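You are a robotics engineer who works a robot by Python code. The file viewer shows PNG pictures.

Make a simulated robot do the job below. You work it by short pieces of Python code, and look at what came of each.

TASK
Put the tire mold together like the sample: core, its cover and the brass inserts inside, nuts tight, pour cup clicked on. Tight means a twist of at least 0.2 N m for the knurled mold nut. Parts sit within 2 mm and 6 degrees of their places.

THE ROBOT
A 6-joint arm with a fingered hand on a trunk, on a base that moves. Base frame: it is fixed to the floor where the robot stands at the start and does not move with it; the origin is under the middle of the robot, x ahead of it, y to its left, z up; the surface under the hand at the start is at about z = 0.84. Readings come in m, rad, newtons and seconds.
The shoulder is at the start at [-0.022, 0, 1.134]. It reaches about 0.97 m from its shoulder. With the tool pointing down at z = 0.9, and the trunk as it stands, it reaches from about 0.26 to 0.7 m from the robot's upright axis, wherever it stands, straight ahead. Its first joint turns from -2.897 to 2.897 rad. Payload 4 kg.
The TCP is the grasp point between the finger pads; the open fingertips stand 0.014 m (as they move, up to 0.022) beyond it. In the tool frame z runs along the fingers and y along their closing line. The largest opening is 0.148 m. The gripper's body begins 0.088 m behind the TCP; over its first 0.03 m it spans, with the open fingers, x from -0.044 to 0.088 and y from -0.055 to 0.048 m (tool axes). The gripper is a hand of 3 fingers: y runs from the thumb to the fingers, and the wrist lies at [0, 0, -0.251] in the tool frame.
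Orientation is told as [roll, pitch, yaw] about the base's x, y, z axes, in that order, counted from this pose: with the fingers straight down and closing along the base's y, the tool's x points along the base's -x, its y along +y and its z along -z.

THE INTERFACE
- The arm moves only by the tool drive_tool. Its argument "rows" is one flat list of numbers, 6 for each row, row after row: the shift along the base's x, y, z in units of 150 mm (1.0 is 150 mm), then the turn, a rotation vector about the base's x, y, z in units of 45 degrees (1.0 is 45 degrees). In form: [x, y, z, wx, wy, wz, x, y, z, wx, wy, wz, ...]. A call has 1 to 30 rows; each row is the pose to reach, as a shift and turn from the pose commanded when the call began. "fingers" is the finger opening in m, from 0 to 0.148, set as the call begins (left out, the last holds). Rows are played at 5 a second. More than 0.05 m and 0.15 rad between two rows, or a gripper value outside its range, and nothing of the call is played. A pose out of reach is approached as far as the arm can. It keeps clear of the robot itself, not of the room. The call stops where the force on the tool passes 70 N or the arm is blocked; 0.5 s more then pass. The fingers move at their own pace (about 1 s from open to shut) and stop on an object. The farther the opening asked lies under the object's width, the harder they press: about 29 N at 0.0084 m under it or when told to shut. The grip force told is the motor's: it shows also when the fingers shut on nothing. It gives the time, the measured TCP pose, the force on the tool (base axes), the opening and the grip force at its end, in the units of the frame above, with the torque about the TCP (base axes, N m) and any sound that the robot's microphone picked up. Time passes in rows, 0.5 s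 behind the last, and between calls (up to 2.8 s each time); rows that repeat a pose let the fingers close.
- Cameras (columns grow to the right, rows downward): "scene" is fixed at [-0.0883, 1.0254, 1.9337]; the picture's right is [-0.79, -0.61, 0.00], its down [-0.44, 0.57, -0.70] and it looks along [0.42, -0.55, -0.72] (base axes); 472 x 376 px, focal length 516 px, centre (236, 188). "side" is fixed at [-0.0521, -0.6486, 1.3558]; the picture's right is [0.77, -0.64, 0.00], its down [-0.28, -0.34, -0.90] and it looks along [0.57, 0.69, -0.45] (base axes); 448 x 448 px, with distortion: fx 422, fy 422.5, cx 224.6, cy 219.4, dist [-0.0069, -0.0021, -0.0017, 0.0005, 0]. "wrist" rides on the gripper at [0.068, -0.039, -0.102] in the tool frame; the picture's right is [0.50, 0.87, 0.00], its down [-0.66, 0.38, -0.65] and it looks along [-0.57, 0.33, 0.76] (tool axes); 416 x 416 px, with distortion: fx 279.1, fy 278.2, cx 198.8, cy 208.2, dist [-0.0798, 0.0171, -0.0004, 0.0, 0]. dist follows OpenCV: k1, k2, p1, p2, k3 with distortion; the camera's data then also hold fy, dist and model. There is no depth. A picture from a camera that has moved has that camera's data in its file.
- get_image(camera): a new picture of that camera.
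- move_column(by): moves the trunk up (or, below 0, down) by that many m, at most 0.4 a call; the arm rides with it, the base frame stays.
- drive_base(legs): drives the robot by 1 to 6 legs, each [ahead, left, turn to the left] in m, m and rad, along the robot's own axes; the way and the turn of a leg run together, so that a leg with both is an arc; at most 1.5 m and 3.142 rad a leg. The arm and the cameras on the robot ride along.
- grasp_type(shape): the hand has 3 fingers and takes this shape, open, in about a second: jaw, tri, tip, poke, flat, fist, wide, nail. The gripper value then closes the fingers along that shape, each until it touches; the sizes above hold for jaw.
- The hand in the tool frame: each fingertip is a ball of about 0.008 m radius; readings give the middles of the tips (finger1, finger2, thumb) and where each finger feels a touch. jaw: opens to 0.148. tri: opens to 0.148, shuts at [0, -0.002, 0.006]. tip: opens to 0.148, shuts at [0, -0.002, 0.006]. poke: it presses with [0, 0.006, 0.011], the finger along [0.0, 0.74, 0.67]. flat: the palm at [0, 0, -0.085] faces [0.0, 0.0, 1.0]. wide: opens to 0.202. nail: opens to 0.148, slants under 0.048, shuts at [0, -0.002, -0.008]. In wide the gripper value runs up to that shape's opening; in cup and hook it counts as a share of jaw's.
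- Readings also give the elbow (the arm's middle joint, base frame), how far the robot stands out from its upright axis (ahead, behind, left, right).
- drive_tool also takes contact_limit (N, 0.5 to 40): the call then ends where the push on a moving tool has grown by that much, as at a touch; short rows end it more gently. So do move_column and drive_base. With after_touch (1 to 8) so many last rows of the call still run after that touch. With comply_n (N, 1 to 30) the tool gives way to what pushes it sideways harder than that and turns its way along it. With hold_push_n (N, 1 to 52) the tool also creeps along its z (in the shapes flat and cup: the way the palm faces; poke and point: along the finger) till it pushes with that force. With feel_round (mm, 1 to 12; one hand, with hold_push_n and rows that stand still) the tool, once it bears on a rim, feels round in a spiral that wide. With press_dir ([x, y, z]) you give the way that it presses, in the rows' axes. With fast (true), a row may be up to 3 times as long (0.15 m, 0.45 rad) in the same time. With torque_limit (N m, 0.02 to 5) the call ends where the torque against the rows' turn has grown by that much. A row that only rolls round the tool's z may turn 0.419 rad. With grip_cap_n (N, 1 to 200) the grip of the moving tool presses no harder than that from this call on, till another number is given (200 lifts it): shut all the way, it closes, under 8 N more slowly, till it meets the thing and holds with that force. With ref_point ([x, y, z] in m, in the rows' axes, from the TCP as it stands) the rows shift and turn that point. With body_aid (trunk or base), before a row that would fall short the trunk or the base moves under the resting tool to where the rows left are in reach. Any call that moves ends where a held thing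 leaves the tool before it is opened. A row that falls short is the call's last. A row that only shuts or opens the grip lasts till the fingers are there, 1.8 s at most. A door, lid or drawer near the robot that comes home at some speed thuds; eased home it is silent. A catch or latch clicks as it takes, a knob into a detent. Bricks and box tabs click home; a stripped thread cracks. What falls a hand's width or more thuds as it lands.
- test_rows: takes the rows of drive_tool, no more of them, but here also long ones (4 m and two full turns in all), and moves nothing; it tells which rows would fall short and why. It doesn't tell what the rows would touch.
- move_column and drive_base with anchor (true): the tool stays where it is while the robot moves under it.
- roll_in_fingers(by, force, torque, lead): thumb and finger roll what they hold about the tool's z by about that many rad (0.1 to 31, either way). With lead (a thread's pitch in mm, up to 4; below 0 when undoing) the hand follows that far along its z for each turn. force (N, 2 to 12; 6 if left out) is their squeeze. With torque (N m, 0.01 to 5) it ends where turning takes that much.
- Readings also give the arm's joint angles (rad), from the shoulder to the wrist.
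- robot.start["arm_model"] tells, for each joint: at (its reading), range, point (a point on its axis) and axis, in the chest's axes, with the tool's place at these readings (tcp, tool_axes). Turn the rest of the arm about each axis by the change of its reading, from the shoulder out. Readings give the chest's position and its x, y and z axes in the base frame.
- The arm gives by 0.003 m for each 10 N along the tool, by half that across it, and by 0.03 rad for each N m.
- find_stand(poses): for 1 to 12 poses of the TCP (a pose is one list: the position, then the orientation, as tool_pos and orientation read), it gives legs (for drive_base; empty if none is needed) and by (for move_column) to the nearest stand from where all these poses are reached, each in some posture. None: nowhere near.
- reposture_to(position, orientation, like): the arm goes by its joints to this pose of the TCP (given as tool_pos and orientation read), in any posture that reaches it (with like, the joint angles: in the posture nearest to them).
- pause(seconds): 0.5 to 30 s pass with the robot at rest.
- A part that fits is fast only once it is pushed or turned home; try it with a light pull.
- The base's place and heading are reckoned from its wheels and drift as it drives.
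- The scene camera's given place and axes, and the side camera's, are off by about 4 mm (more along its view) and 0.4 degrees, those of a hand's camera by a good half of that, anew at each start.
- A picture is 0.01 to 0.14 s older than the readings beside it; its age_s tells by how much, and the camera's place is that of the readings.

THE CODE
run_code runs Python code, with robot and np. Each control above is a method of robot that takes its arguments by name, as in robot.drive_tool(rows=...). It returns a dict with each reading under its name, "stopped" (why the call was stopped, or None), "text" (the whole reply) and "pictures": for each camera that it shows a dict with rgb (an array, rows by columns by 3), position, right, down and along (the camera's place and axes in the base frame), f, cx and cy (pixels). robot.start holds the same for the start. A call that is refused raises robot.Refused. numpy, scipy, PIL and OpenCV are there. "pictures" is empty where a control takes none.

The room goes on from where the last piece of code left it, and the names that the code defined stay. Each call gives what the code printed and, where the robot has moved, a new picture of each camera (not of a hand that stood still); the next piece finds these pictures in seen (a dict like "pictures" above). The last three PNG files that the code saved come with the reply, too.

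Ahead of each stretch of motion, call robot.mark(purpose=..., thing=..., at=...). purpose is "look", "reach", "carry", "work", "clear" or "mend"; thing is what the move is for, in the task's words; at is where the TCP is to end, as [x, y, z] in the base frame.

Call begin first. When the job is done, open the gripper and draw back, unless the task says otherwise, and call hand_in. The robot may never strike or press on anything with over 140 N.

Request:
begin()

```text
The code runs in /workdir/runs/start0.
time: 0.0
tool_pos: [0.3487, -0.2195, 1.0954]
orientation: [-0.002, 0.0, -0.002]
ft_force: [1.0, -0.1, -0.4]
wrist_torque: [0.02, 0.03, -0.05]
finger_gap: 0.1478
grip_force: 0.1
shape: jaw
fingertips: [[0.0711, 0.0413, 0.0064], [-0.0703, 0.0405, 0.0056], [0.0, -0.0823, 0.0054]]
joint angles: [0.572, 0.103, 0.0, 1.909, 0.079, 1.026, -2.182]
elbow: [0.0879, -0.0413, 1.4933]
trunk travel left (down, up): [-0.283, 0.034]
robot x, y, heading: [-0.0018, 0.003, -0.003]
stands out: [0.43, 0.272, 0.342, 0.31]
chest position: [-0.0518, -0.0005, 1.138]
chest axes: [[0.9924, 0.0, -0.1234], [0.0, 1.0, 0.0], [0.1234, 0.0, 0.9924]]
at 0 s; pictures: scene, wrist, side
```

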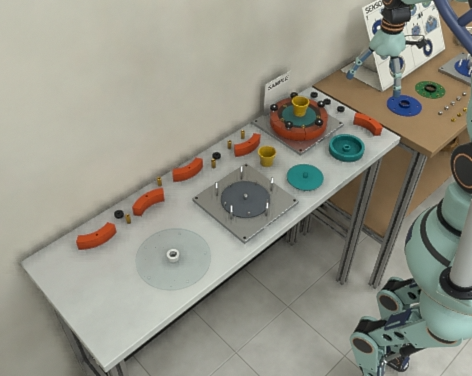

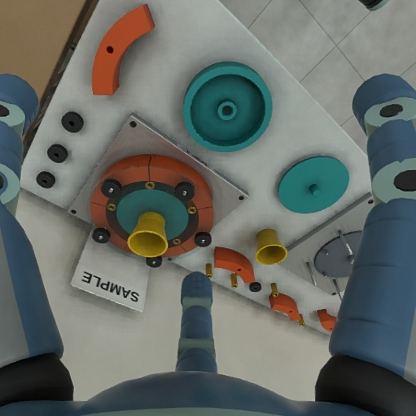

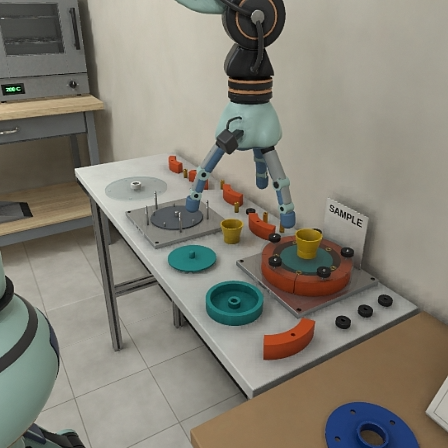

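```python
import numpy as np, cv2
from PIL import Image
print(robot.start.keys())
for k,v in robot.start['pictures'].items():
    print(k, {a:(b if a!='rgb' else b.shape) for a,b in v.items()})
print(robot.start['arm_model'])
def up(img, box, s, name):
    x0,y0,x1,y1=box
    im=Image.fromarray(img[y0:y1,x0:x1]).resize(((x1-x0)*s,(y1-y0)*s),Image.BICUBIC)
    im.save(name)
P=robot.start['pictures']
up(P['scene']['rgb'],(60,60,400,300),4,'a.png')
up(P['wrist']['rgb'],(0,0,416,416),3,'b.png')
up(P['side']['rgb'],(90,140,430,400),4,'c.png')
```

```text
dict_keys(['stopped', 'text', 'time', 'tool_pos', 'orientation', 'ft_force', 'wrist_torque', 'finger_gap', 'grip_force', 'shape', 'fingertips', 'joint angles', 'elbow', 'trunk travel left (down, up)', 'robot x, y, heading', 'stands out', 'chest position', 'chest axes', 'pictures', 'arm_model'])
scene {'position': array([-0.0883,  1.0254,  1.9337]), 'right': array([-0.7934, -0.6086,  0.    ]), 'down': array([-0.4367,  0.5693, -0.6965]), 'along': array([ 0.4239, -0.5526, -0.7176]), 'f': 516.5, 'cx': 236.0, 'cy': 188.0, 'age_s': 0.052, 'rgb': (376, 472, 3)}
wrist {'position': array([ 0.2796, -0.2592,  1.1961]), 'right': array([-4.999e-01,  8.661e-01,  4.000e-04]), 'down': array([0.6552, 0.3779, 0.6542]), 'along': array([ 0.5664,  0.3273, -0.7563]), 'f': 279.1, 'cx': 198.8, 'cy': 208.2, 'fy': 278.2, 'dist': array([-0.0798,  0.0171, -0.0004,  0.    ,  0.    ]), 'model': 'radial', 'age_s': 0.048, 'rgb': (416, 416, 3)}
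side {'position': array([-0.0521, -0.6486,  1.3558]), 'right': array([ 0.7699, -0.6381,  0.    ]), 'down': array([-0.2842, -0.343 , -0.8953]), 'along': array([ 0.5713,  0.6893, -0.4454]), 'f': 422.0, 'cx': 224.6, 'cy': 219.4, 'fy': 422.5, 'dist': array([-0.0069, -0.0021, -0.0017,  0.0005,  0.    ]), 'model': 'radial', 'age_s': 0.046, 'rgb': (448, 448, 3)}
{'at': [0.57264, 0.10367, 0.0, 1.90904, 0.07854, 1.0259, -2.18079], 'range': [[-2.86234, 2.86234], [-1.46608, 2.05949], [0.0, 0.0], [0.03491, 2.56563], [-2.86234, 2.86234], [-2.00713, 2.00713], [-3.00197, 3.00197]], 'point': [[0.03, 0.0, -0.1675], [0.03, 0.0, 0.0], [0.0398, -0.0063, 0.1117], [0.0943, -0.0415, 0.3685], [0.192, -0.1045, 0.3555], [0.3706, -0.2196, 0.2551], [0.3792, -0.2196, 0.1856]], 'axis': [[0.0, 0.0, -1.0], [0.5419, 0.8404, 0.0], [0.0, 0.0, 0.0], [0.5419, 0.8404, 0.0], [0.7597, -0.4899, -0.4276], [0.5684, 0.8197, 0.0709], [0.1237, 0.0, -0.9923]], 'slides': [False, False, False, False, False, False, False], 'tcp': [0.4016, -0.2196, 0.0063], 'tool_axes': [[-0.9923, -0.0001, -0.1237], [-0.0001, 1.0, 0.0], [0.1237, 0.0, -0.9923]]}
at 0 s; pictures: a.png, b.png, c.png
```

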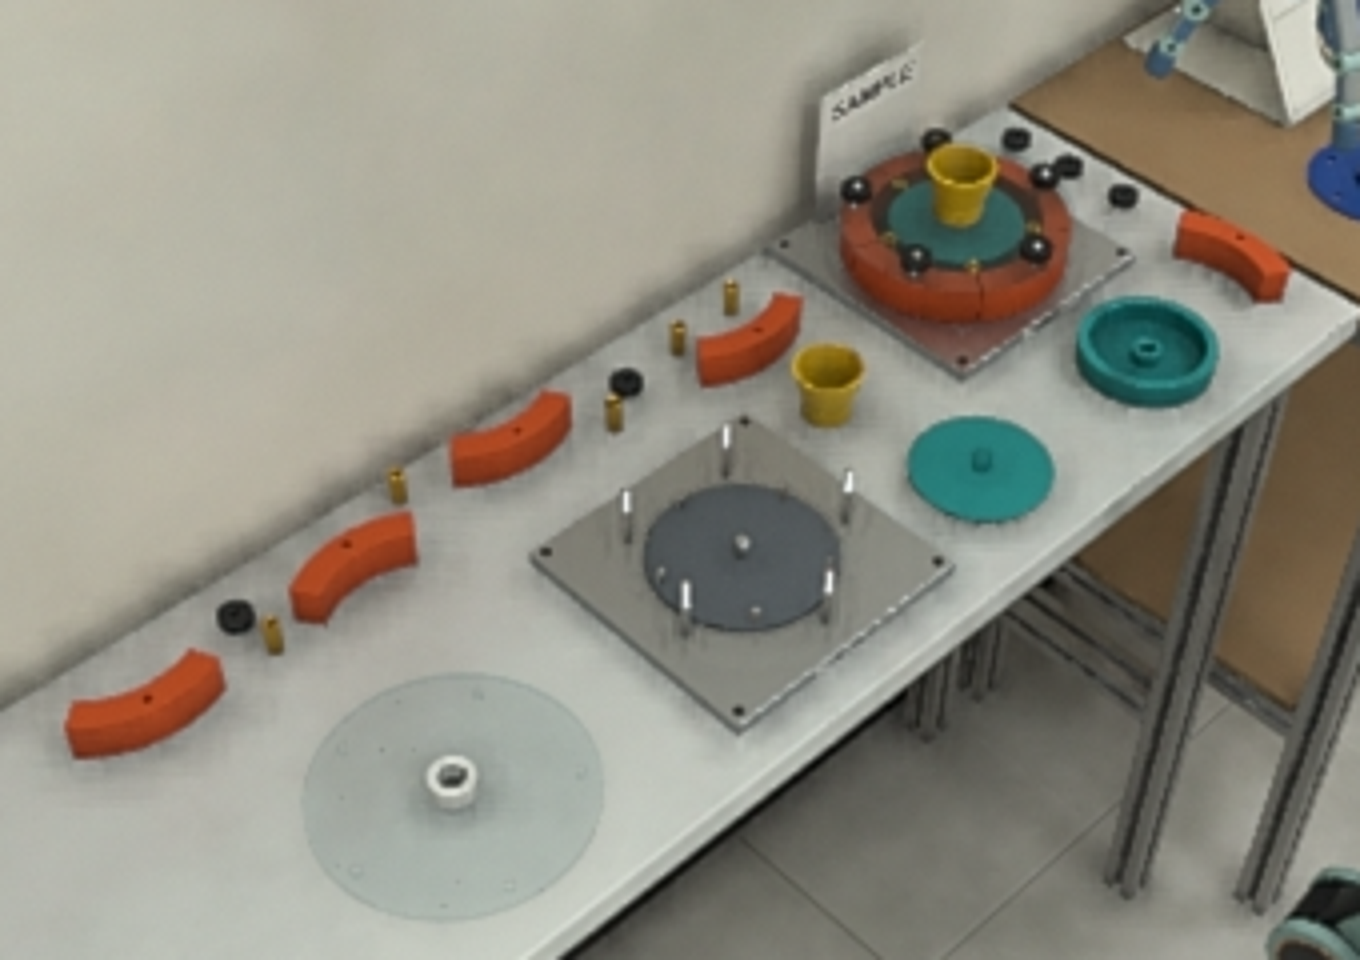

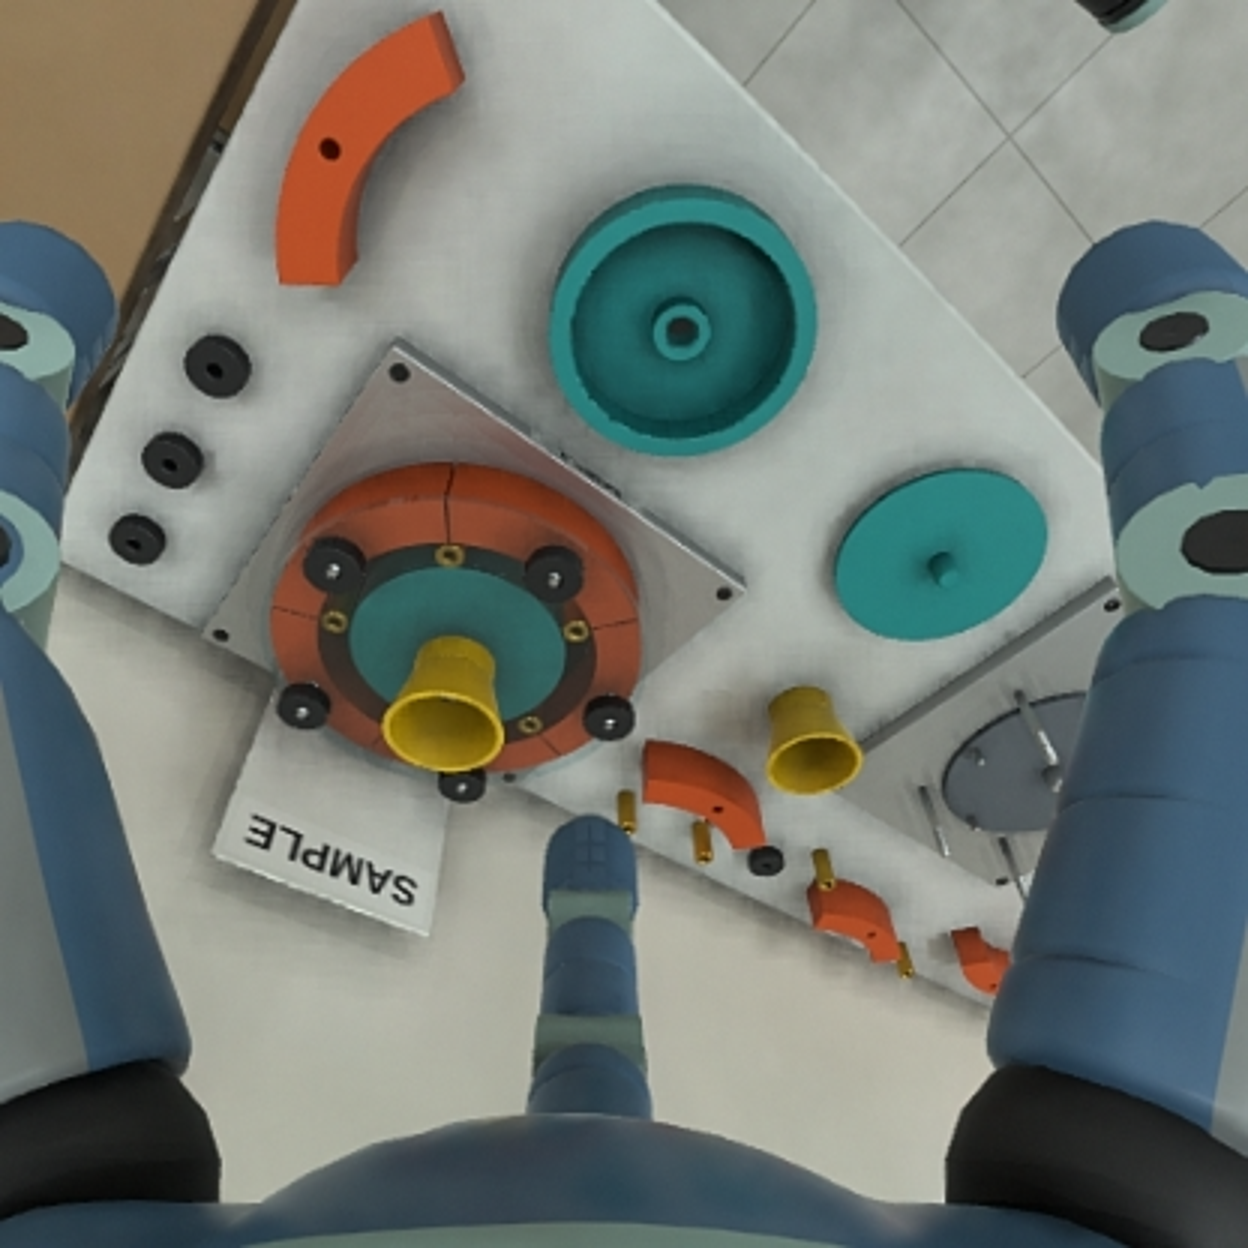

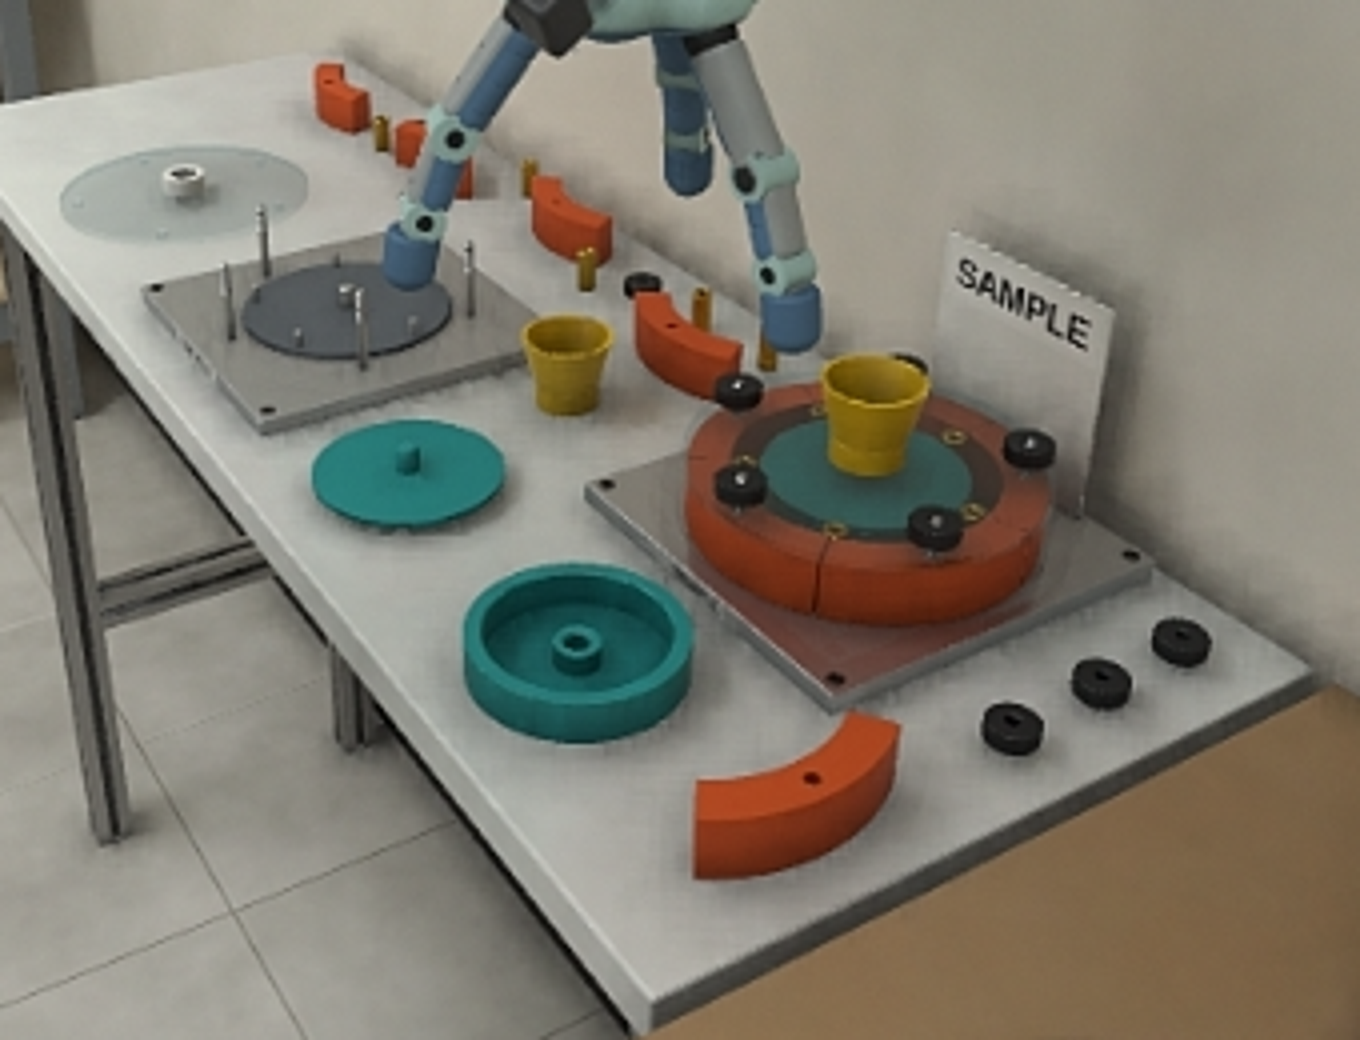

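```python
from scipy.spatial.transform import Rotation as Rot
from scipy.optimize import least_squares
from PIL import ImageDraw
np.set_printoptions(precision=4, suppress=True, linewidth=160)
def camK(c):
    K=np.array([[c['f'],0,c['cx']],[0,c.get('fy',c['f']),c['cy']],[0,0,1.]])
    d=np.array(c.get('dist',np.zeros(5)),float)
    return K,d
def camR(c):
    R=np.array([c['right'],c['down'],c['along']],float)
    u,s,vt=np.linalg.svd(R); return u@vt
def proj(c,X):
    X=np.atleast_2d(np.array(X,float)); K,d=camK(c)
    Y=(X-c['position'])@camR(c).T
    x=Y[:,0]/Y[:,2]; y=Y[:,1]/Y[:,2]; r2=x*x+y*y
    k=1+d[0]*r2+d[1]*r2**2+d[4]*r2**3
    xd=x*k+2*d[2]*x*y+d[3]*(r2+2*x*x); yd=y*k+d[2]*(r2+2*y*y)+2*d[3]*x*y
    return np.stack([K[0,0]*xd+K[0,2],K[1,1]*yd+K[1,2]],1)
def ray(c,uv):
    K,d=camK(c); uv=np.atleast_2d(np.array(uv,float))
    n=cv2.undistortPointsIter(uv.reshape(-1,1,2),K,d,None,None,(3,50,1e-10)).reshape(-1,2)
    v=np.c_[n,np.ones(len(n))]@camR(c)
    return v/np.linalg.norm(v,axis=1,keepdims=True)
def onz(c,uv,z):
    v=ray(c,uv); t=(z-c['position'][2])/v[:,2]
    return c['position']+v*t[:,None]
def tri(obs):
    A=np.zeros((3,3));b=np.zeros(3)
    for c,uv in obs:
        v=ray(c,uv)[0]; M=np.eye(3)-np.outer(v,v); A+=M; b+=M@c['position']
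    X=np.linalg.solve(A,b)
    return X,[np.round(proj(c,X)[0]-np.array(uv),2) for c,uv in obs]
def zoom(c,box,s,name=None,pts=None,grid=10,curves=None,gain=1.0):
    img=c['rgb'] if isinstance(c,dict) else c
    x0,y0,x1,y1=[int(b) for b in box]
    H,W=img.shape[:2]; x0=max(0,x0);y0=max(0,y0);x1=min(W,x1);y1=min(H,y1)
    sub=np.clip(img[y0:y1,x0:x1].astype(float)*gain,0,255).astype(np.uint8)
    im=Image.fromarray(sub).resize(((x1-x0)*s,(y1-y0)*s),Image.BICUBIC)
    d=ImageDraw.Draw(im)
    T=lambda u,v:((u-x0+0.5)*s,(v-y0+0.5)*s)
    if grid:
        for u in range((x0//grid+1)*grid,x1,grid):
            a=T(u,0)[0]; d.line([a,0,a,6],fill=(255,0,255)); d.text((a+2,6),str(u),fill=(255,0,255))
        for v in range((y0//grid+1)*grid,y1,grid):
            a=T(0,v)[1]; d.line([0,a,6,a],fill=(255,0,255)); d.text((8,a-5),str(v),fill=(255,0,255))
    if pts is not None:
        for u,v in pts:
            a,b=T(u,v); d.line([a-4,b,a+4,b],fill=(255,0,0)); d.line([a,b-4,a,b+4],fill=(255,0,0))
    if curves is not None:
        for cv in curves:
            for u,v in cv:
                a,b=T(u,v); d.point([a,b],fill=(255,0,255))
    if name: im.save(name)
    return im
S0=robot.start['pictures']
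zoom(S0['scene'],(185,150,305,250),10,'a.png')
zoom(S0['side'],(120,185,240,260),10,'b.png')
zoom(S0['wrist'],(55,105,260,275),6,'c.png')
```

```text
at 0 s; pictures: a.png, b.png, c.png
```

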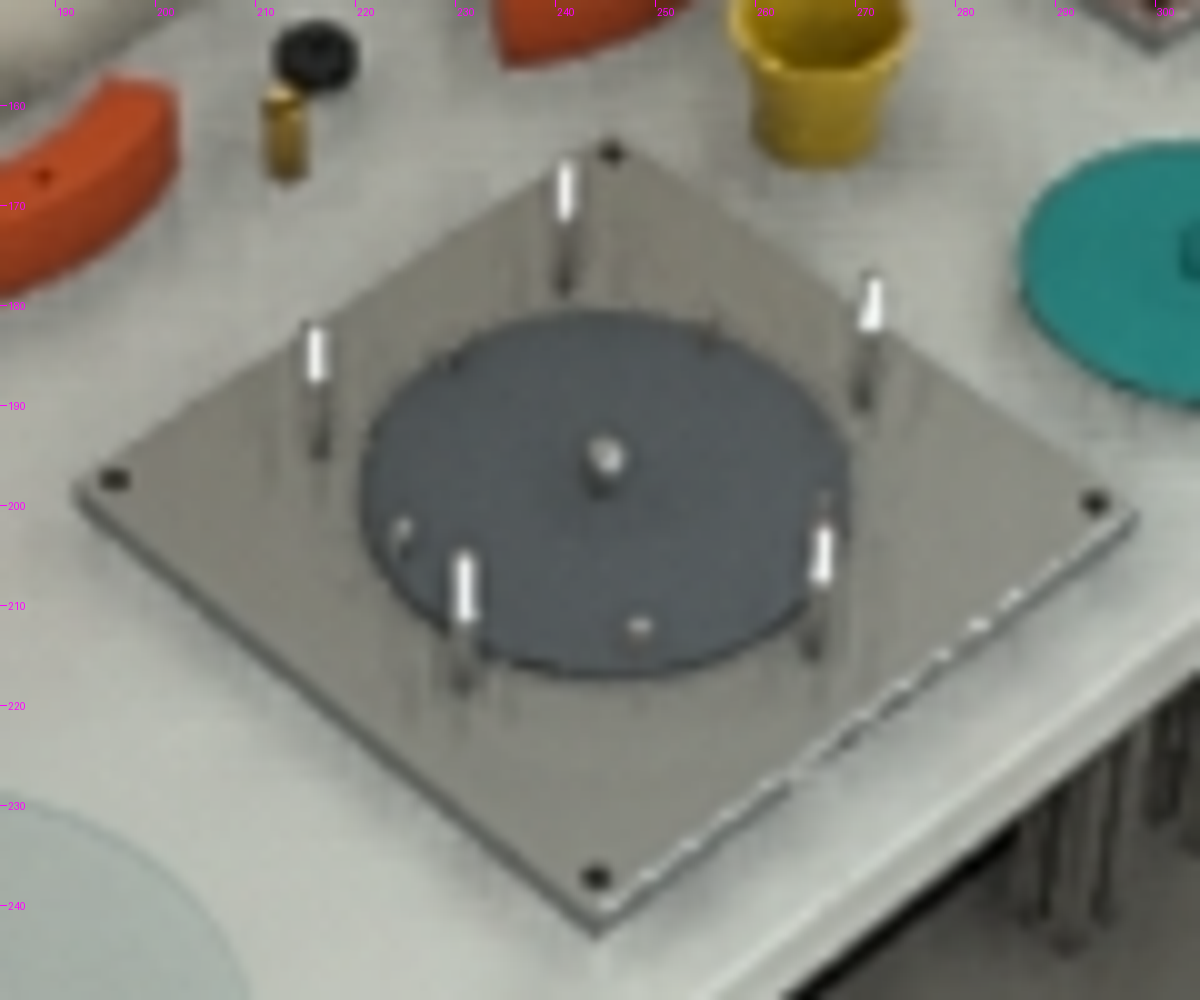

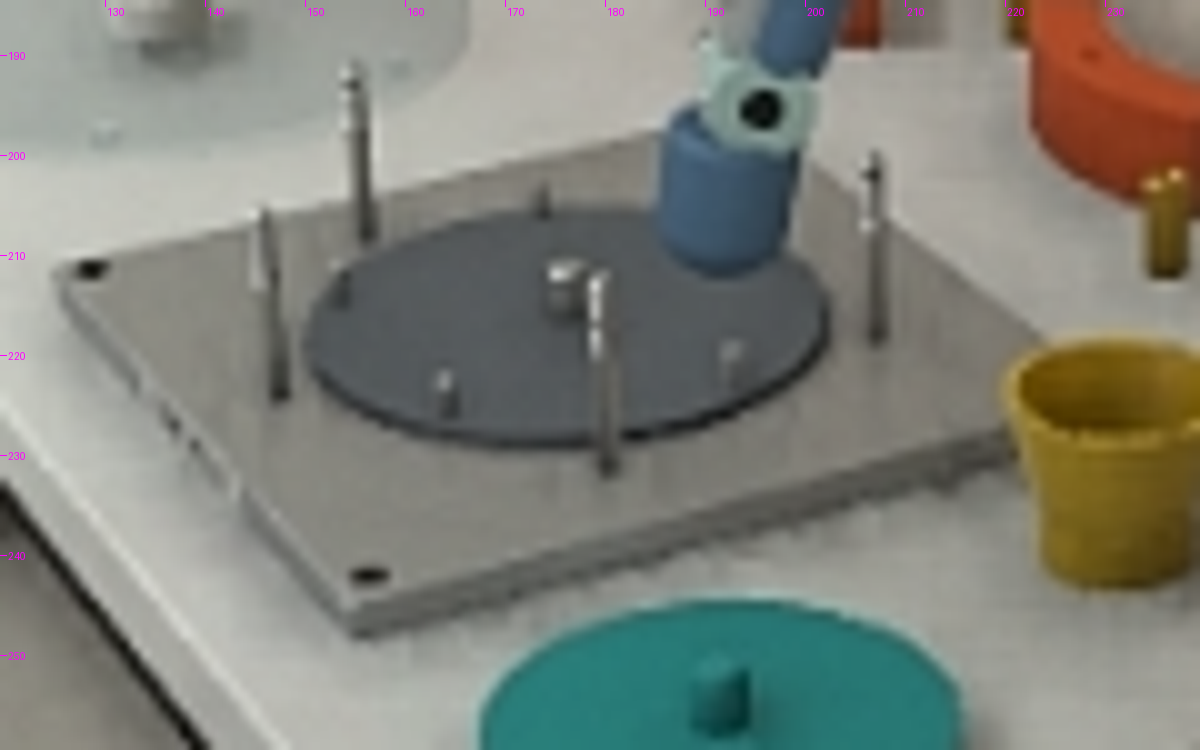

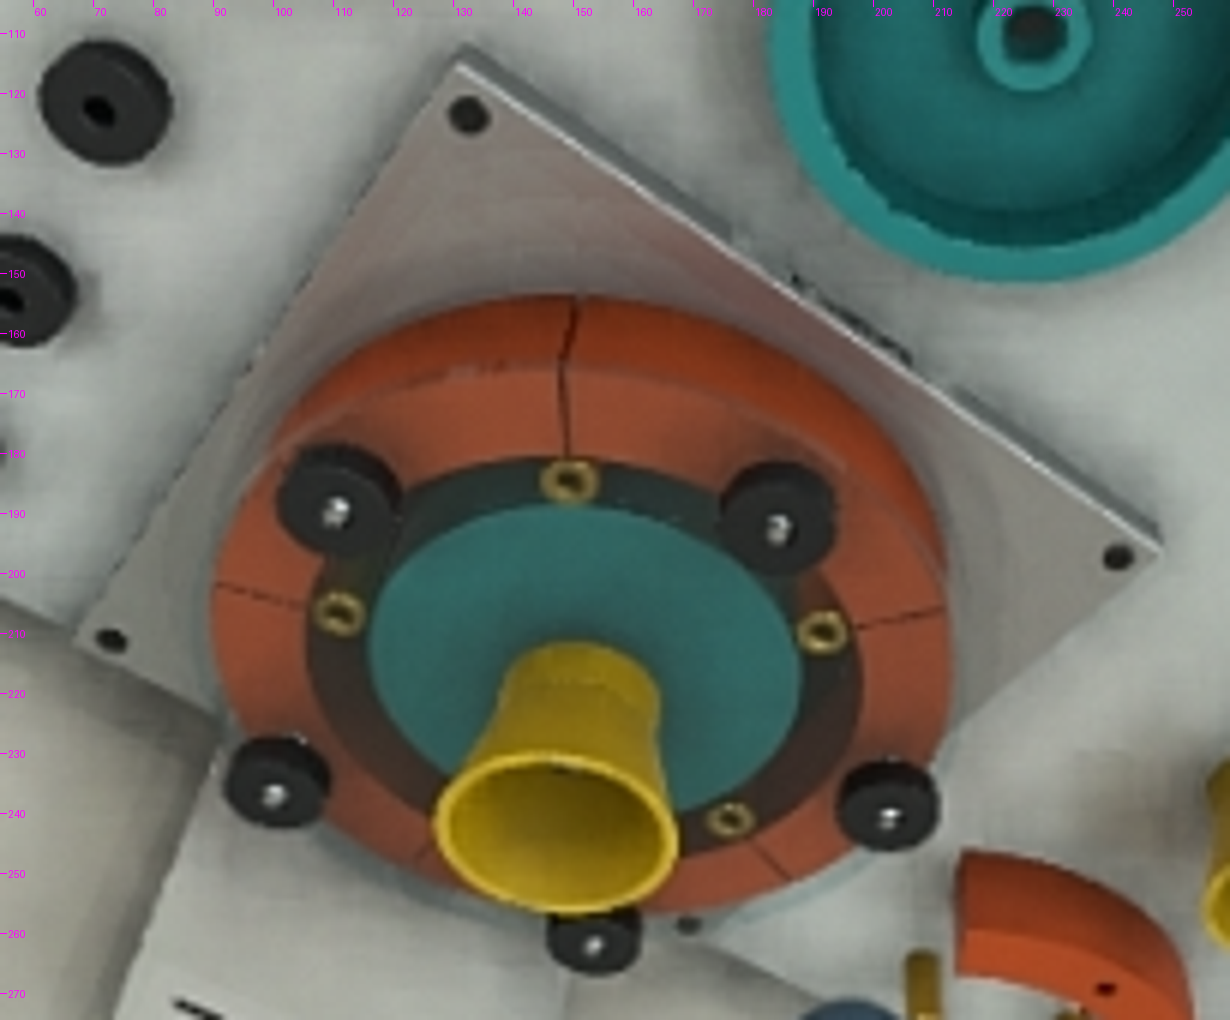

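```python
zoom(S0['scene'],(245,80,395,200),8,'a.png')
zoom(S0['side'],(195,215,400,370),6,'b.png')
zoom(S0['scene'],(65,120,265,300),6,'c.png')
```

```text
at 0 s; pictures: a.png, b.png, c.png
```

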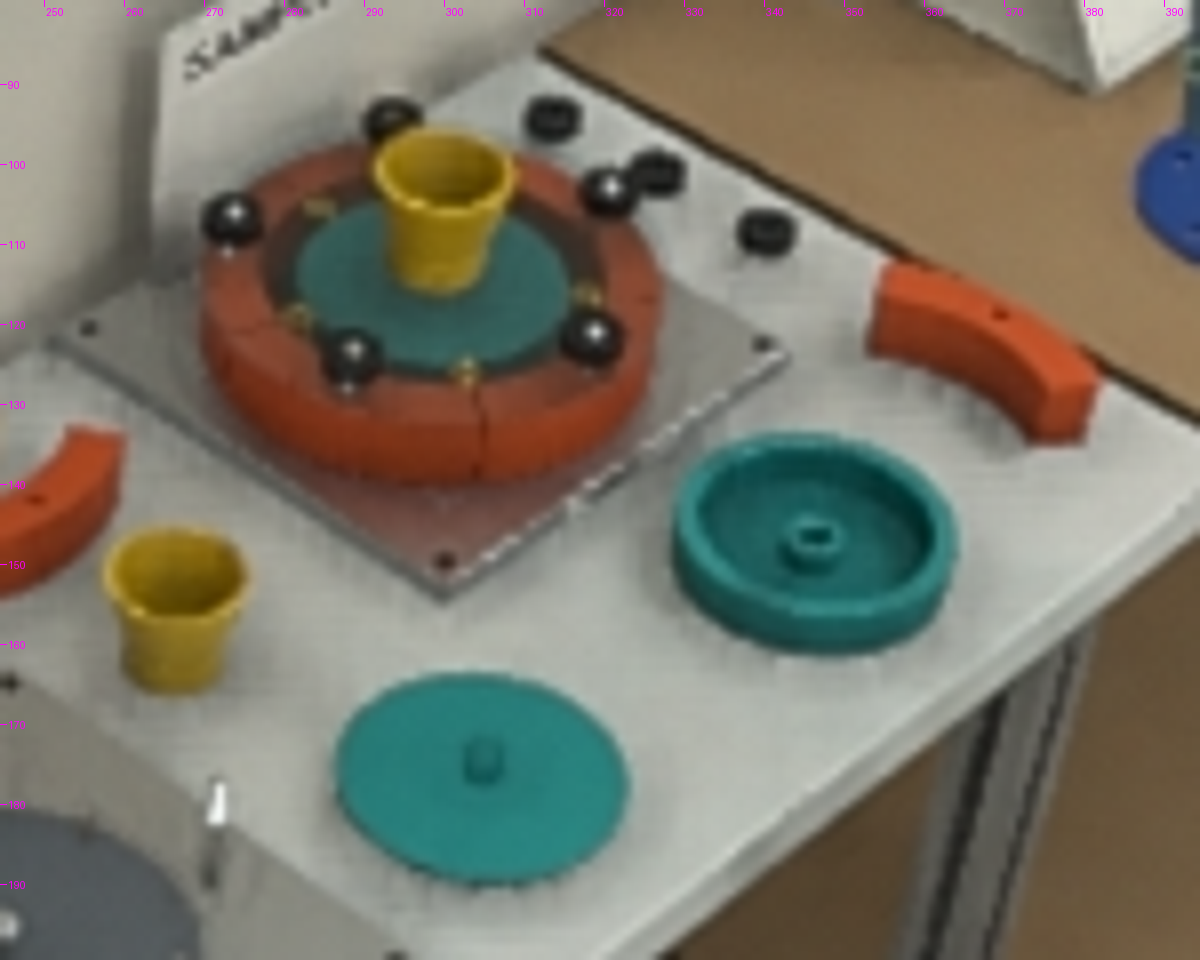

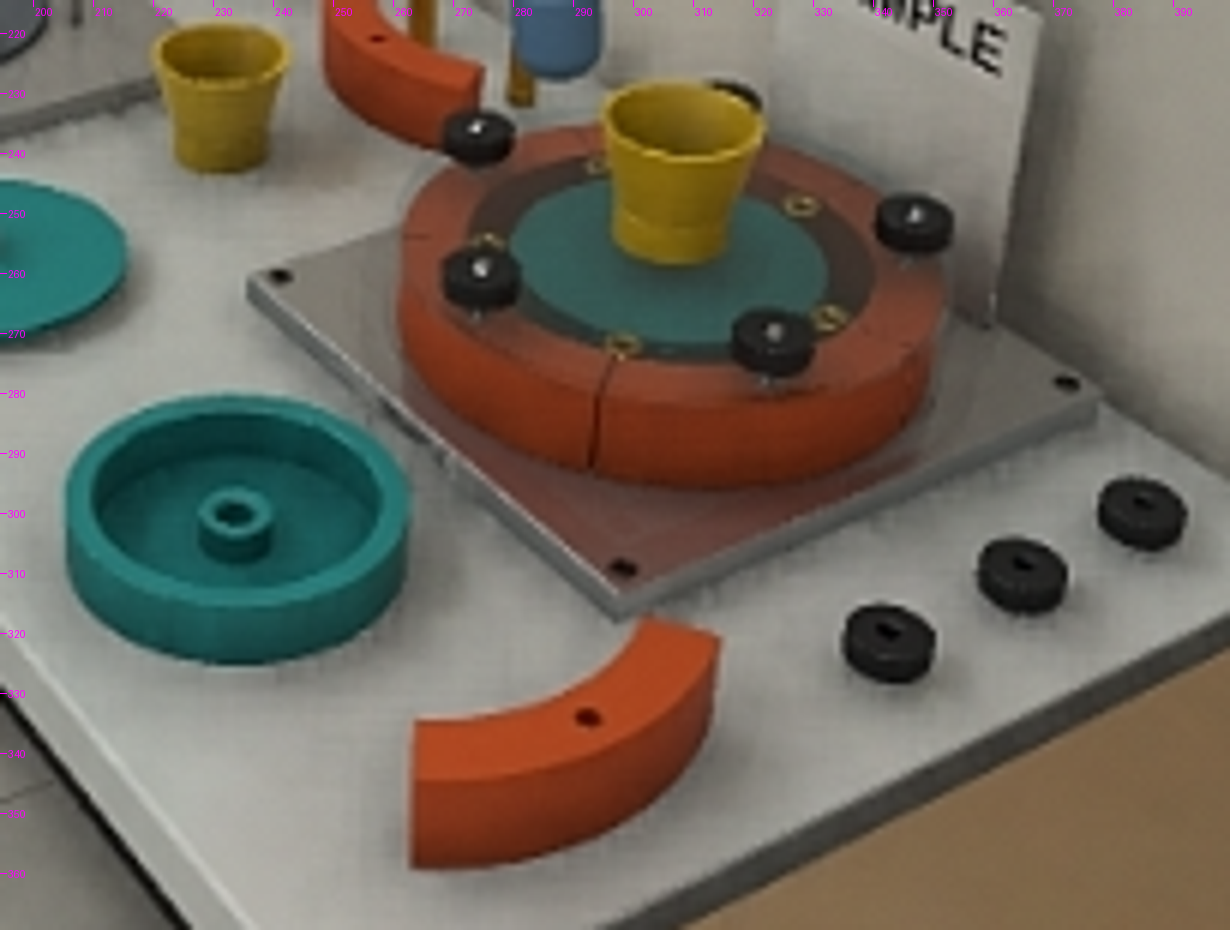

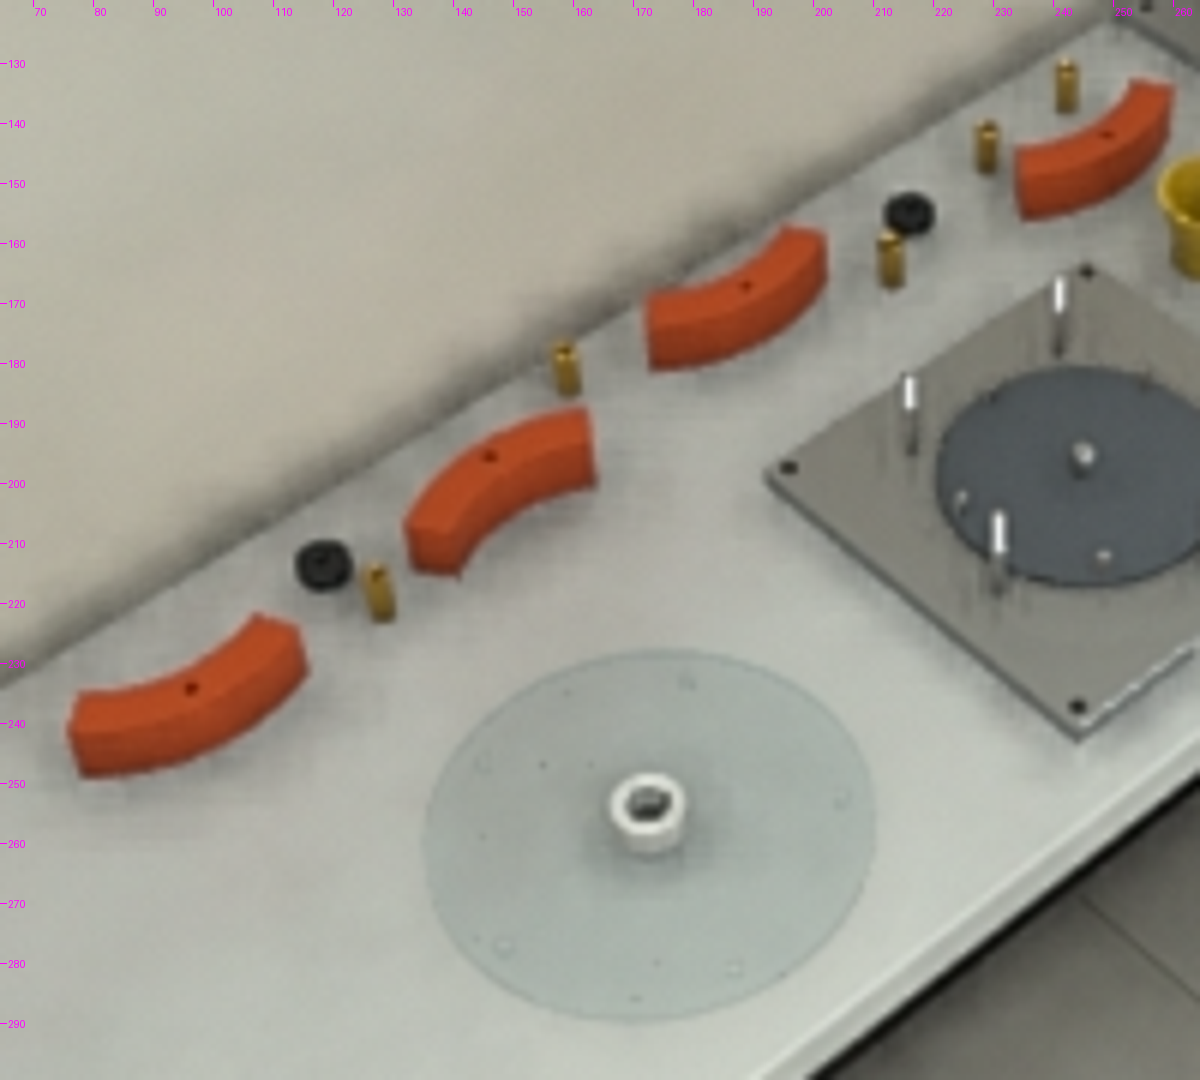

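```python
def Z(x0,y0,s): return lambda a,b:(x0+a/s-0.5,y0+b/s-0.5)
sc,sd,w0=S0['scene'],S0['side'],S0['wrist']
scA=Z(185,150,10); sdA=Z(120,185,10); wA=Z(55,105,6); scB=Z(245,80,8); sdB=Z(195,215,6); scC=Z(65,120,6); wF=Z(0,0,3); sdF=Z(90,140,4)
O={
'sam_scr_near_right':[(sc,scB(764,344)),(sd,sdB(623,568)),(w0,wA(469,115))],
'sam_scr_near_left':[(sc,scB(445,561)),(sd,sdB(280,275)),(w0,wA(1118,557))],
'sam_scr_far_right':[(sd,sdB(1067,383)),(w0,wA(111,640))],
'sam_scr_far_left':[(sc,scB(88,328)),(w0,wA(688,925))],
'pl_scr_near_right':[(sc,scA(1095,502)),(sd,sdA(369,575)),(w0,wF(1112,605))],
'pl_scr_near_left':[(sc,scA(596,877)),(sd,sdA(91,269))],
'pl_scr_far_right':[(sc,scA(611,153)),(w0,wF(1001,881))],
'seg0_hole':[(sc,scB(1001,314)),(sd,sdB(588,717)),(w0,wF(329,149))],
'seg1_hole':[(sc,scB(36,499)),(sd,sdB(377,38)),(w0,wA(1105,989))],
'core_hub':[(sc,scB(816,536)),(sd,sdB(235,513)),(w0,wF(682,332))],
'nutA':[(sc,scB(767,226)),(sd,sdB(889,631)),(w0,wA(98,110))],
'stud1_top':[(sc,scA(873,274)),(sd,sdA(598,272))],
'stud1_bot':[(sc,scA(862,405)),(sd,sdA(608,470))],
'stud2_top':[(sc,scA(826,525)),(sd,sdA(264,208))],
'stud2_bot':[(sc,scA(812,655)),(sd,sdA(281,397))],
'stud3_top':[(sc,scA(463,553)),(sd,sdA(353,63))],
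'stud3_bot':[(sc,scA(464,688)),(sd,sdA(367,236))],
'stud5_top':[(sc,scA(565,162)),(sd,sdA(876,152))],
'stud5_bot':[(sc,scA(564,288)),(sd,sdA(878,342))],
'cpin_top':[(sc,scA(607,455)),(sd,sdA(565,268))],
'sam_stud_a':[(sc,scB(595,331)),(sd,sdB(481,266)),(w0,wA(779,529))],
'sam_stud_b':[(sc,scB(610,187)),(sd,sdB(774,329)),(w0,wA(336,512))],
'sam_ins':[(sd,sdB(622,346)),(w0,wA(570,482))],
'lid_collar':[(sc,scC(648,803)),(sd,sdF(183,175))],
'cover_knob':[(sc,scB(484,752)),(sd,sdA(720,672)),(w0,wF(946,575))],
}
for k,o in O.items():
    X,r=tri(o); print(k,X,r)
```

```text
sam_scr_near_right [ 0.4551 -0.2548  0.8562] [array([1.06, 0.39]), array([1.14, 0.7 ]), array([1.31, 3.22])]
sam_scr_near_left [ 0.4871 -0.0602  0.8549] [array([1.07, 0.69]), array([1.31, 1.17]), array([1.23, 3.27])]
sam_scr_far_right [ 0.6373 -0.2885  0.8635] [array([-0.38,  0.39]), array([-0.44,  0.54])]
sam_scr_far_left [ 0.6862 -0.0941  0.8509] [array([0.53, 1.15]), array([-1.14,  1.84])]
pl_scr_near_right [0.3858 0.1311 0.8543] [array([1.09, 0.78]), array([1.31, 1.23]), array([1.4 , 3.04])]
pl_scr_near_left [0.4168 0.3296 0.8583] [array([0.48, 0.66]), array([ 0.62, -0.5 ])]
pl_scr_far_right [0.5362 0.1646 0.93  ] [array([0.45, 0.66]), array([-0.61,  1.11])]
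seg0_hole [ 0.3782 -0.3076  0.8769] [array([1. , 0.1]), array([1.1 , 0.48]), array([1.92, 3.35])]
seg1_hole [0.6215 0.0288 0.8755] [array([0.92, 1.12]), array([1.45, 1.03]), array([1.14, 3.03])]
core_hub [ 0.3786 -0.1597  0.8583] [array([1.04, 0.3 ]), array([1.2 , 0.86]), array([1.36, 3.14])]
nutA [ 0.4935 -0.3259  0.8565] [array([1.13, 0.37]), array([1.24, 0.72]), array([1.7 , 3.48])]
stud1_top [0.4607 0.1432 0.9117] [array([0.22, 0.36]), array([ 0.35, -0.33])]
stud1_bot [0.461  0.1428 0.8572] [array([0.36, 0.55]), array([ 0.56, -0.51])]
stud2_top [0.4166 0.2291 0.9112] [array([0.16, 0.24]), array([ 0.24, -0.2 ])]
stud2_bot [0.4176 0.2298 0.8573] [array([0.31, 0.44]), array([ 0.44, -0.37])]
stud3_top [0.4858 0.2978 0.9117] [array([0.45, 0.74]), array([ 0.63, -0.57])]
stud3_bot [0.4857 0.2987 0.8586] [array([0.31, 0.47]), array([ 0.42, -0.37])]
stud5_top [0.5581 0.1585 0.9109] [array([0.12, 0.23]), array([ 0.2 , -0.21])]
stud5_bot [0.558  0.1573 0.8572] [array([0.37, 0.66]), array([ 0.59, -0.59])]
cpin_top [0.4983 0.2168 0.8748] [array([0.28, 0.46]), array([ 0.42, -0.39])]
sam_stud_a [ 0.4863 -0.1598  0.9072] [array([0.97, 0.54]), array([1.22, 1.07]), array([1.28, 3.42])]
sam_stud_b [ 0.5311 -0.2462  0.9067] [array([0.96, 0.39]), array([1.14, 1.21]), array([1.48, 3.56])]
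sam_ins [ 0.5017 -0.2065  0.8953] [array([ 0.08, -0.04]), array([ 0.11, -0.09])]
lid_collar [0.5266 0.4888 0.8657] [array([0.58, 0.91]), array([ 0.66, -0.58])]
cover_knob [0.415  0.028  0.8627] [array([0.97, 0.44]), array([1.19, 1.68]), array([1.66, 3.48])]
at 0 s; pictures: none, as the robot has not moved
```

```python
def adj(c,p):
    c2=dict(c); R=camR(c); dR=Rot.from_rotvec(p[3:6]).as_matrix()
    R2=dR@R
    c2['position']=np.array(c['position'])+R.T@p[:3]
    c2['right'],c2['down'],c2['along']=R2
    return c2
names=[k for k in O if k!='pl_scr_far_right']
X0=np.array([tri(O[k])[0] for k in names])
def cid(c): return 0 if c is sc else 1 if c is sd else 2
def res(v):
    cams=[adj(c,v[6*i:6*i+6]) for i,c in enumerate((sc,sd,w0))]
    X=v[18:].reshape(-1,3); r=[]
    for k,x in zip(names,X):
        for c,uv in O[k]: r+=list((proj(cams[cid(c)],x)[0]-0.5-uv)/0.3)
    for i,s in enumerate((1,1,0.55)):
        r+=list(v[6*i:6*i+3]/(0.003*s))+list(v[6*i+3:6*i+6]/(0.005*s))
    return np.array(r)
sol=least_squares(res,np.r_[np.zeros(18),X0.ravel()],x_scale=0.001)
print(sol.x[:18].reshape(3,6),np.sqrt(np.mean(sol.fun**2)))
for k,x in zip(names,sol.x[18:].reshape(-1,3)): print(k,x)
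def half(c):
    c=dict(c); c['cx']=c['cx']-0.5; c['cy']=c['cy']-0.5; return c
scc,sdc,w0c=[half(adj(c,sol.x[6*i:6*i+6])) for i,c in enumerate((sc,sd,w0))]
zoom(sc,(0,0,472,376),3,'a.png',grid=20)
zoom(sd,(0,0,448,448),3,'b.png',grid=20)
```

```text
[[-0.0002 -0.      0.0009  0.0021 -0.0019  0.0051]
 [-0.0001  0.0015 -0.0019  0.0032 -0.0018  0.0015]
 [ 0.0004  0.0007  0.0001  0.0021 -0.0005 -0.0004]] 0.428879142287445
sam_scr_near_right [ 0.4554 -0.256   0.8519]
sam_scr_near_left [ 0.4865 -0.061   0.8518]
sam_scr_far_right [ 0.6511 -0.2871  0.8514]
sam_scr_far_left [ 0.682  -0.0918  0.852 ]
pl_scr_near_right [0.3848 0.1302 0.8517]
pl_scr_near_left [0.4156 0.3255 0.851 ]
seg0_hole [ 0.3784 -0.3094  0.8725]
seg1_hole [0.6207 0.0279 0.8726]
core_hub [ 0.3783 -0.1602  0.8544]
nutA [ 0.4938 -0.3279  0.8525]
stud1_top [0.4596 0.139  0.9055]
stud1_bot [0.4598 0.1385 0.8507]
stud2_top [0.4155 0.2249 0.9047]
stud2_bot [0.4163 0.2255 0.8506]
stud3_top [0.485  0.2938 0.9046]
stud3_bot [0.4847 0.2946 0.8512]
stud5_top [0.5574 0.1545 0.9043]
stud5_bot [0.5571 0.1532 0.8503]
cpin_top [0.4973 0.2127 0.8679]
sam_stud_a [ 0.4862 -0.1606  0.9039]
sam_stud_b [ 0.5312 -0.2476  0.9035]
sam_ins [ 0.5135 -0.2019  0.8818]
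lid_collar [0.5262 0.4852 0.8573]
cover_knob [0.4142 0.0269 0.8599]
at 0 s; pictures: a.png, b.png
```

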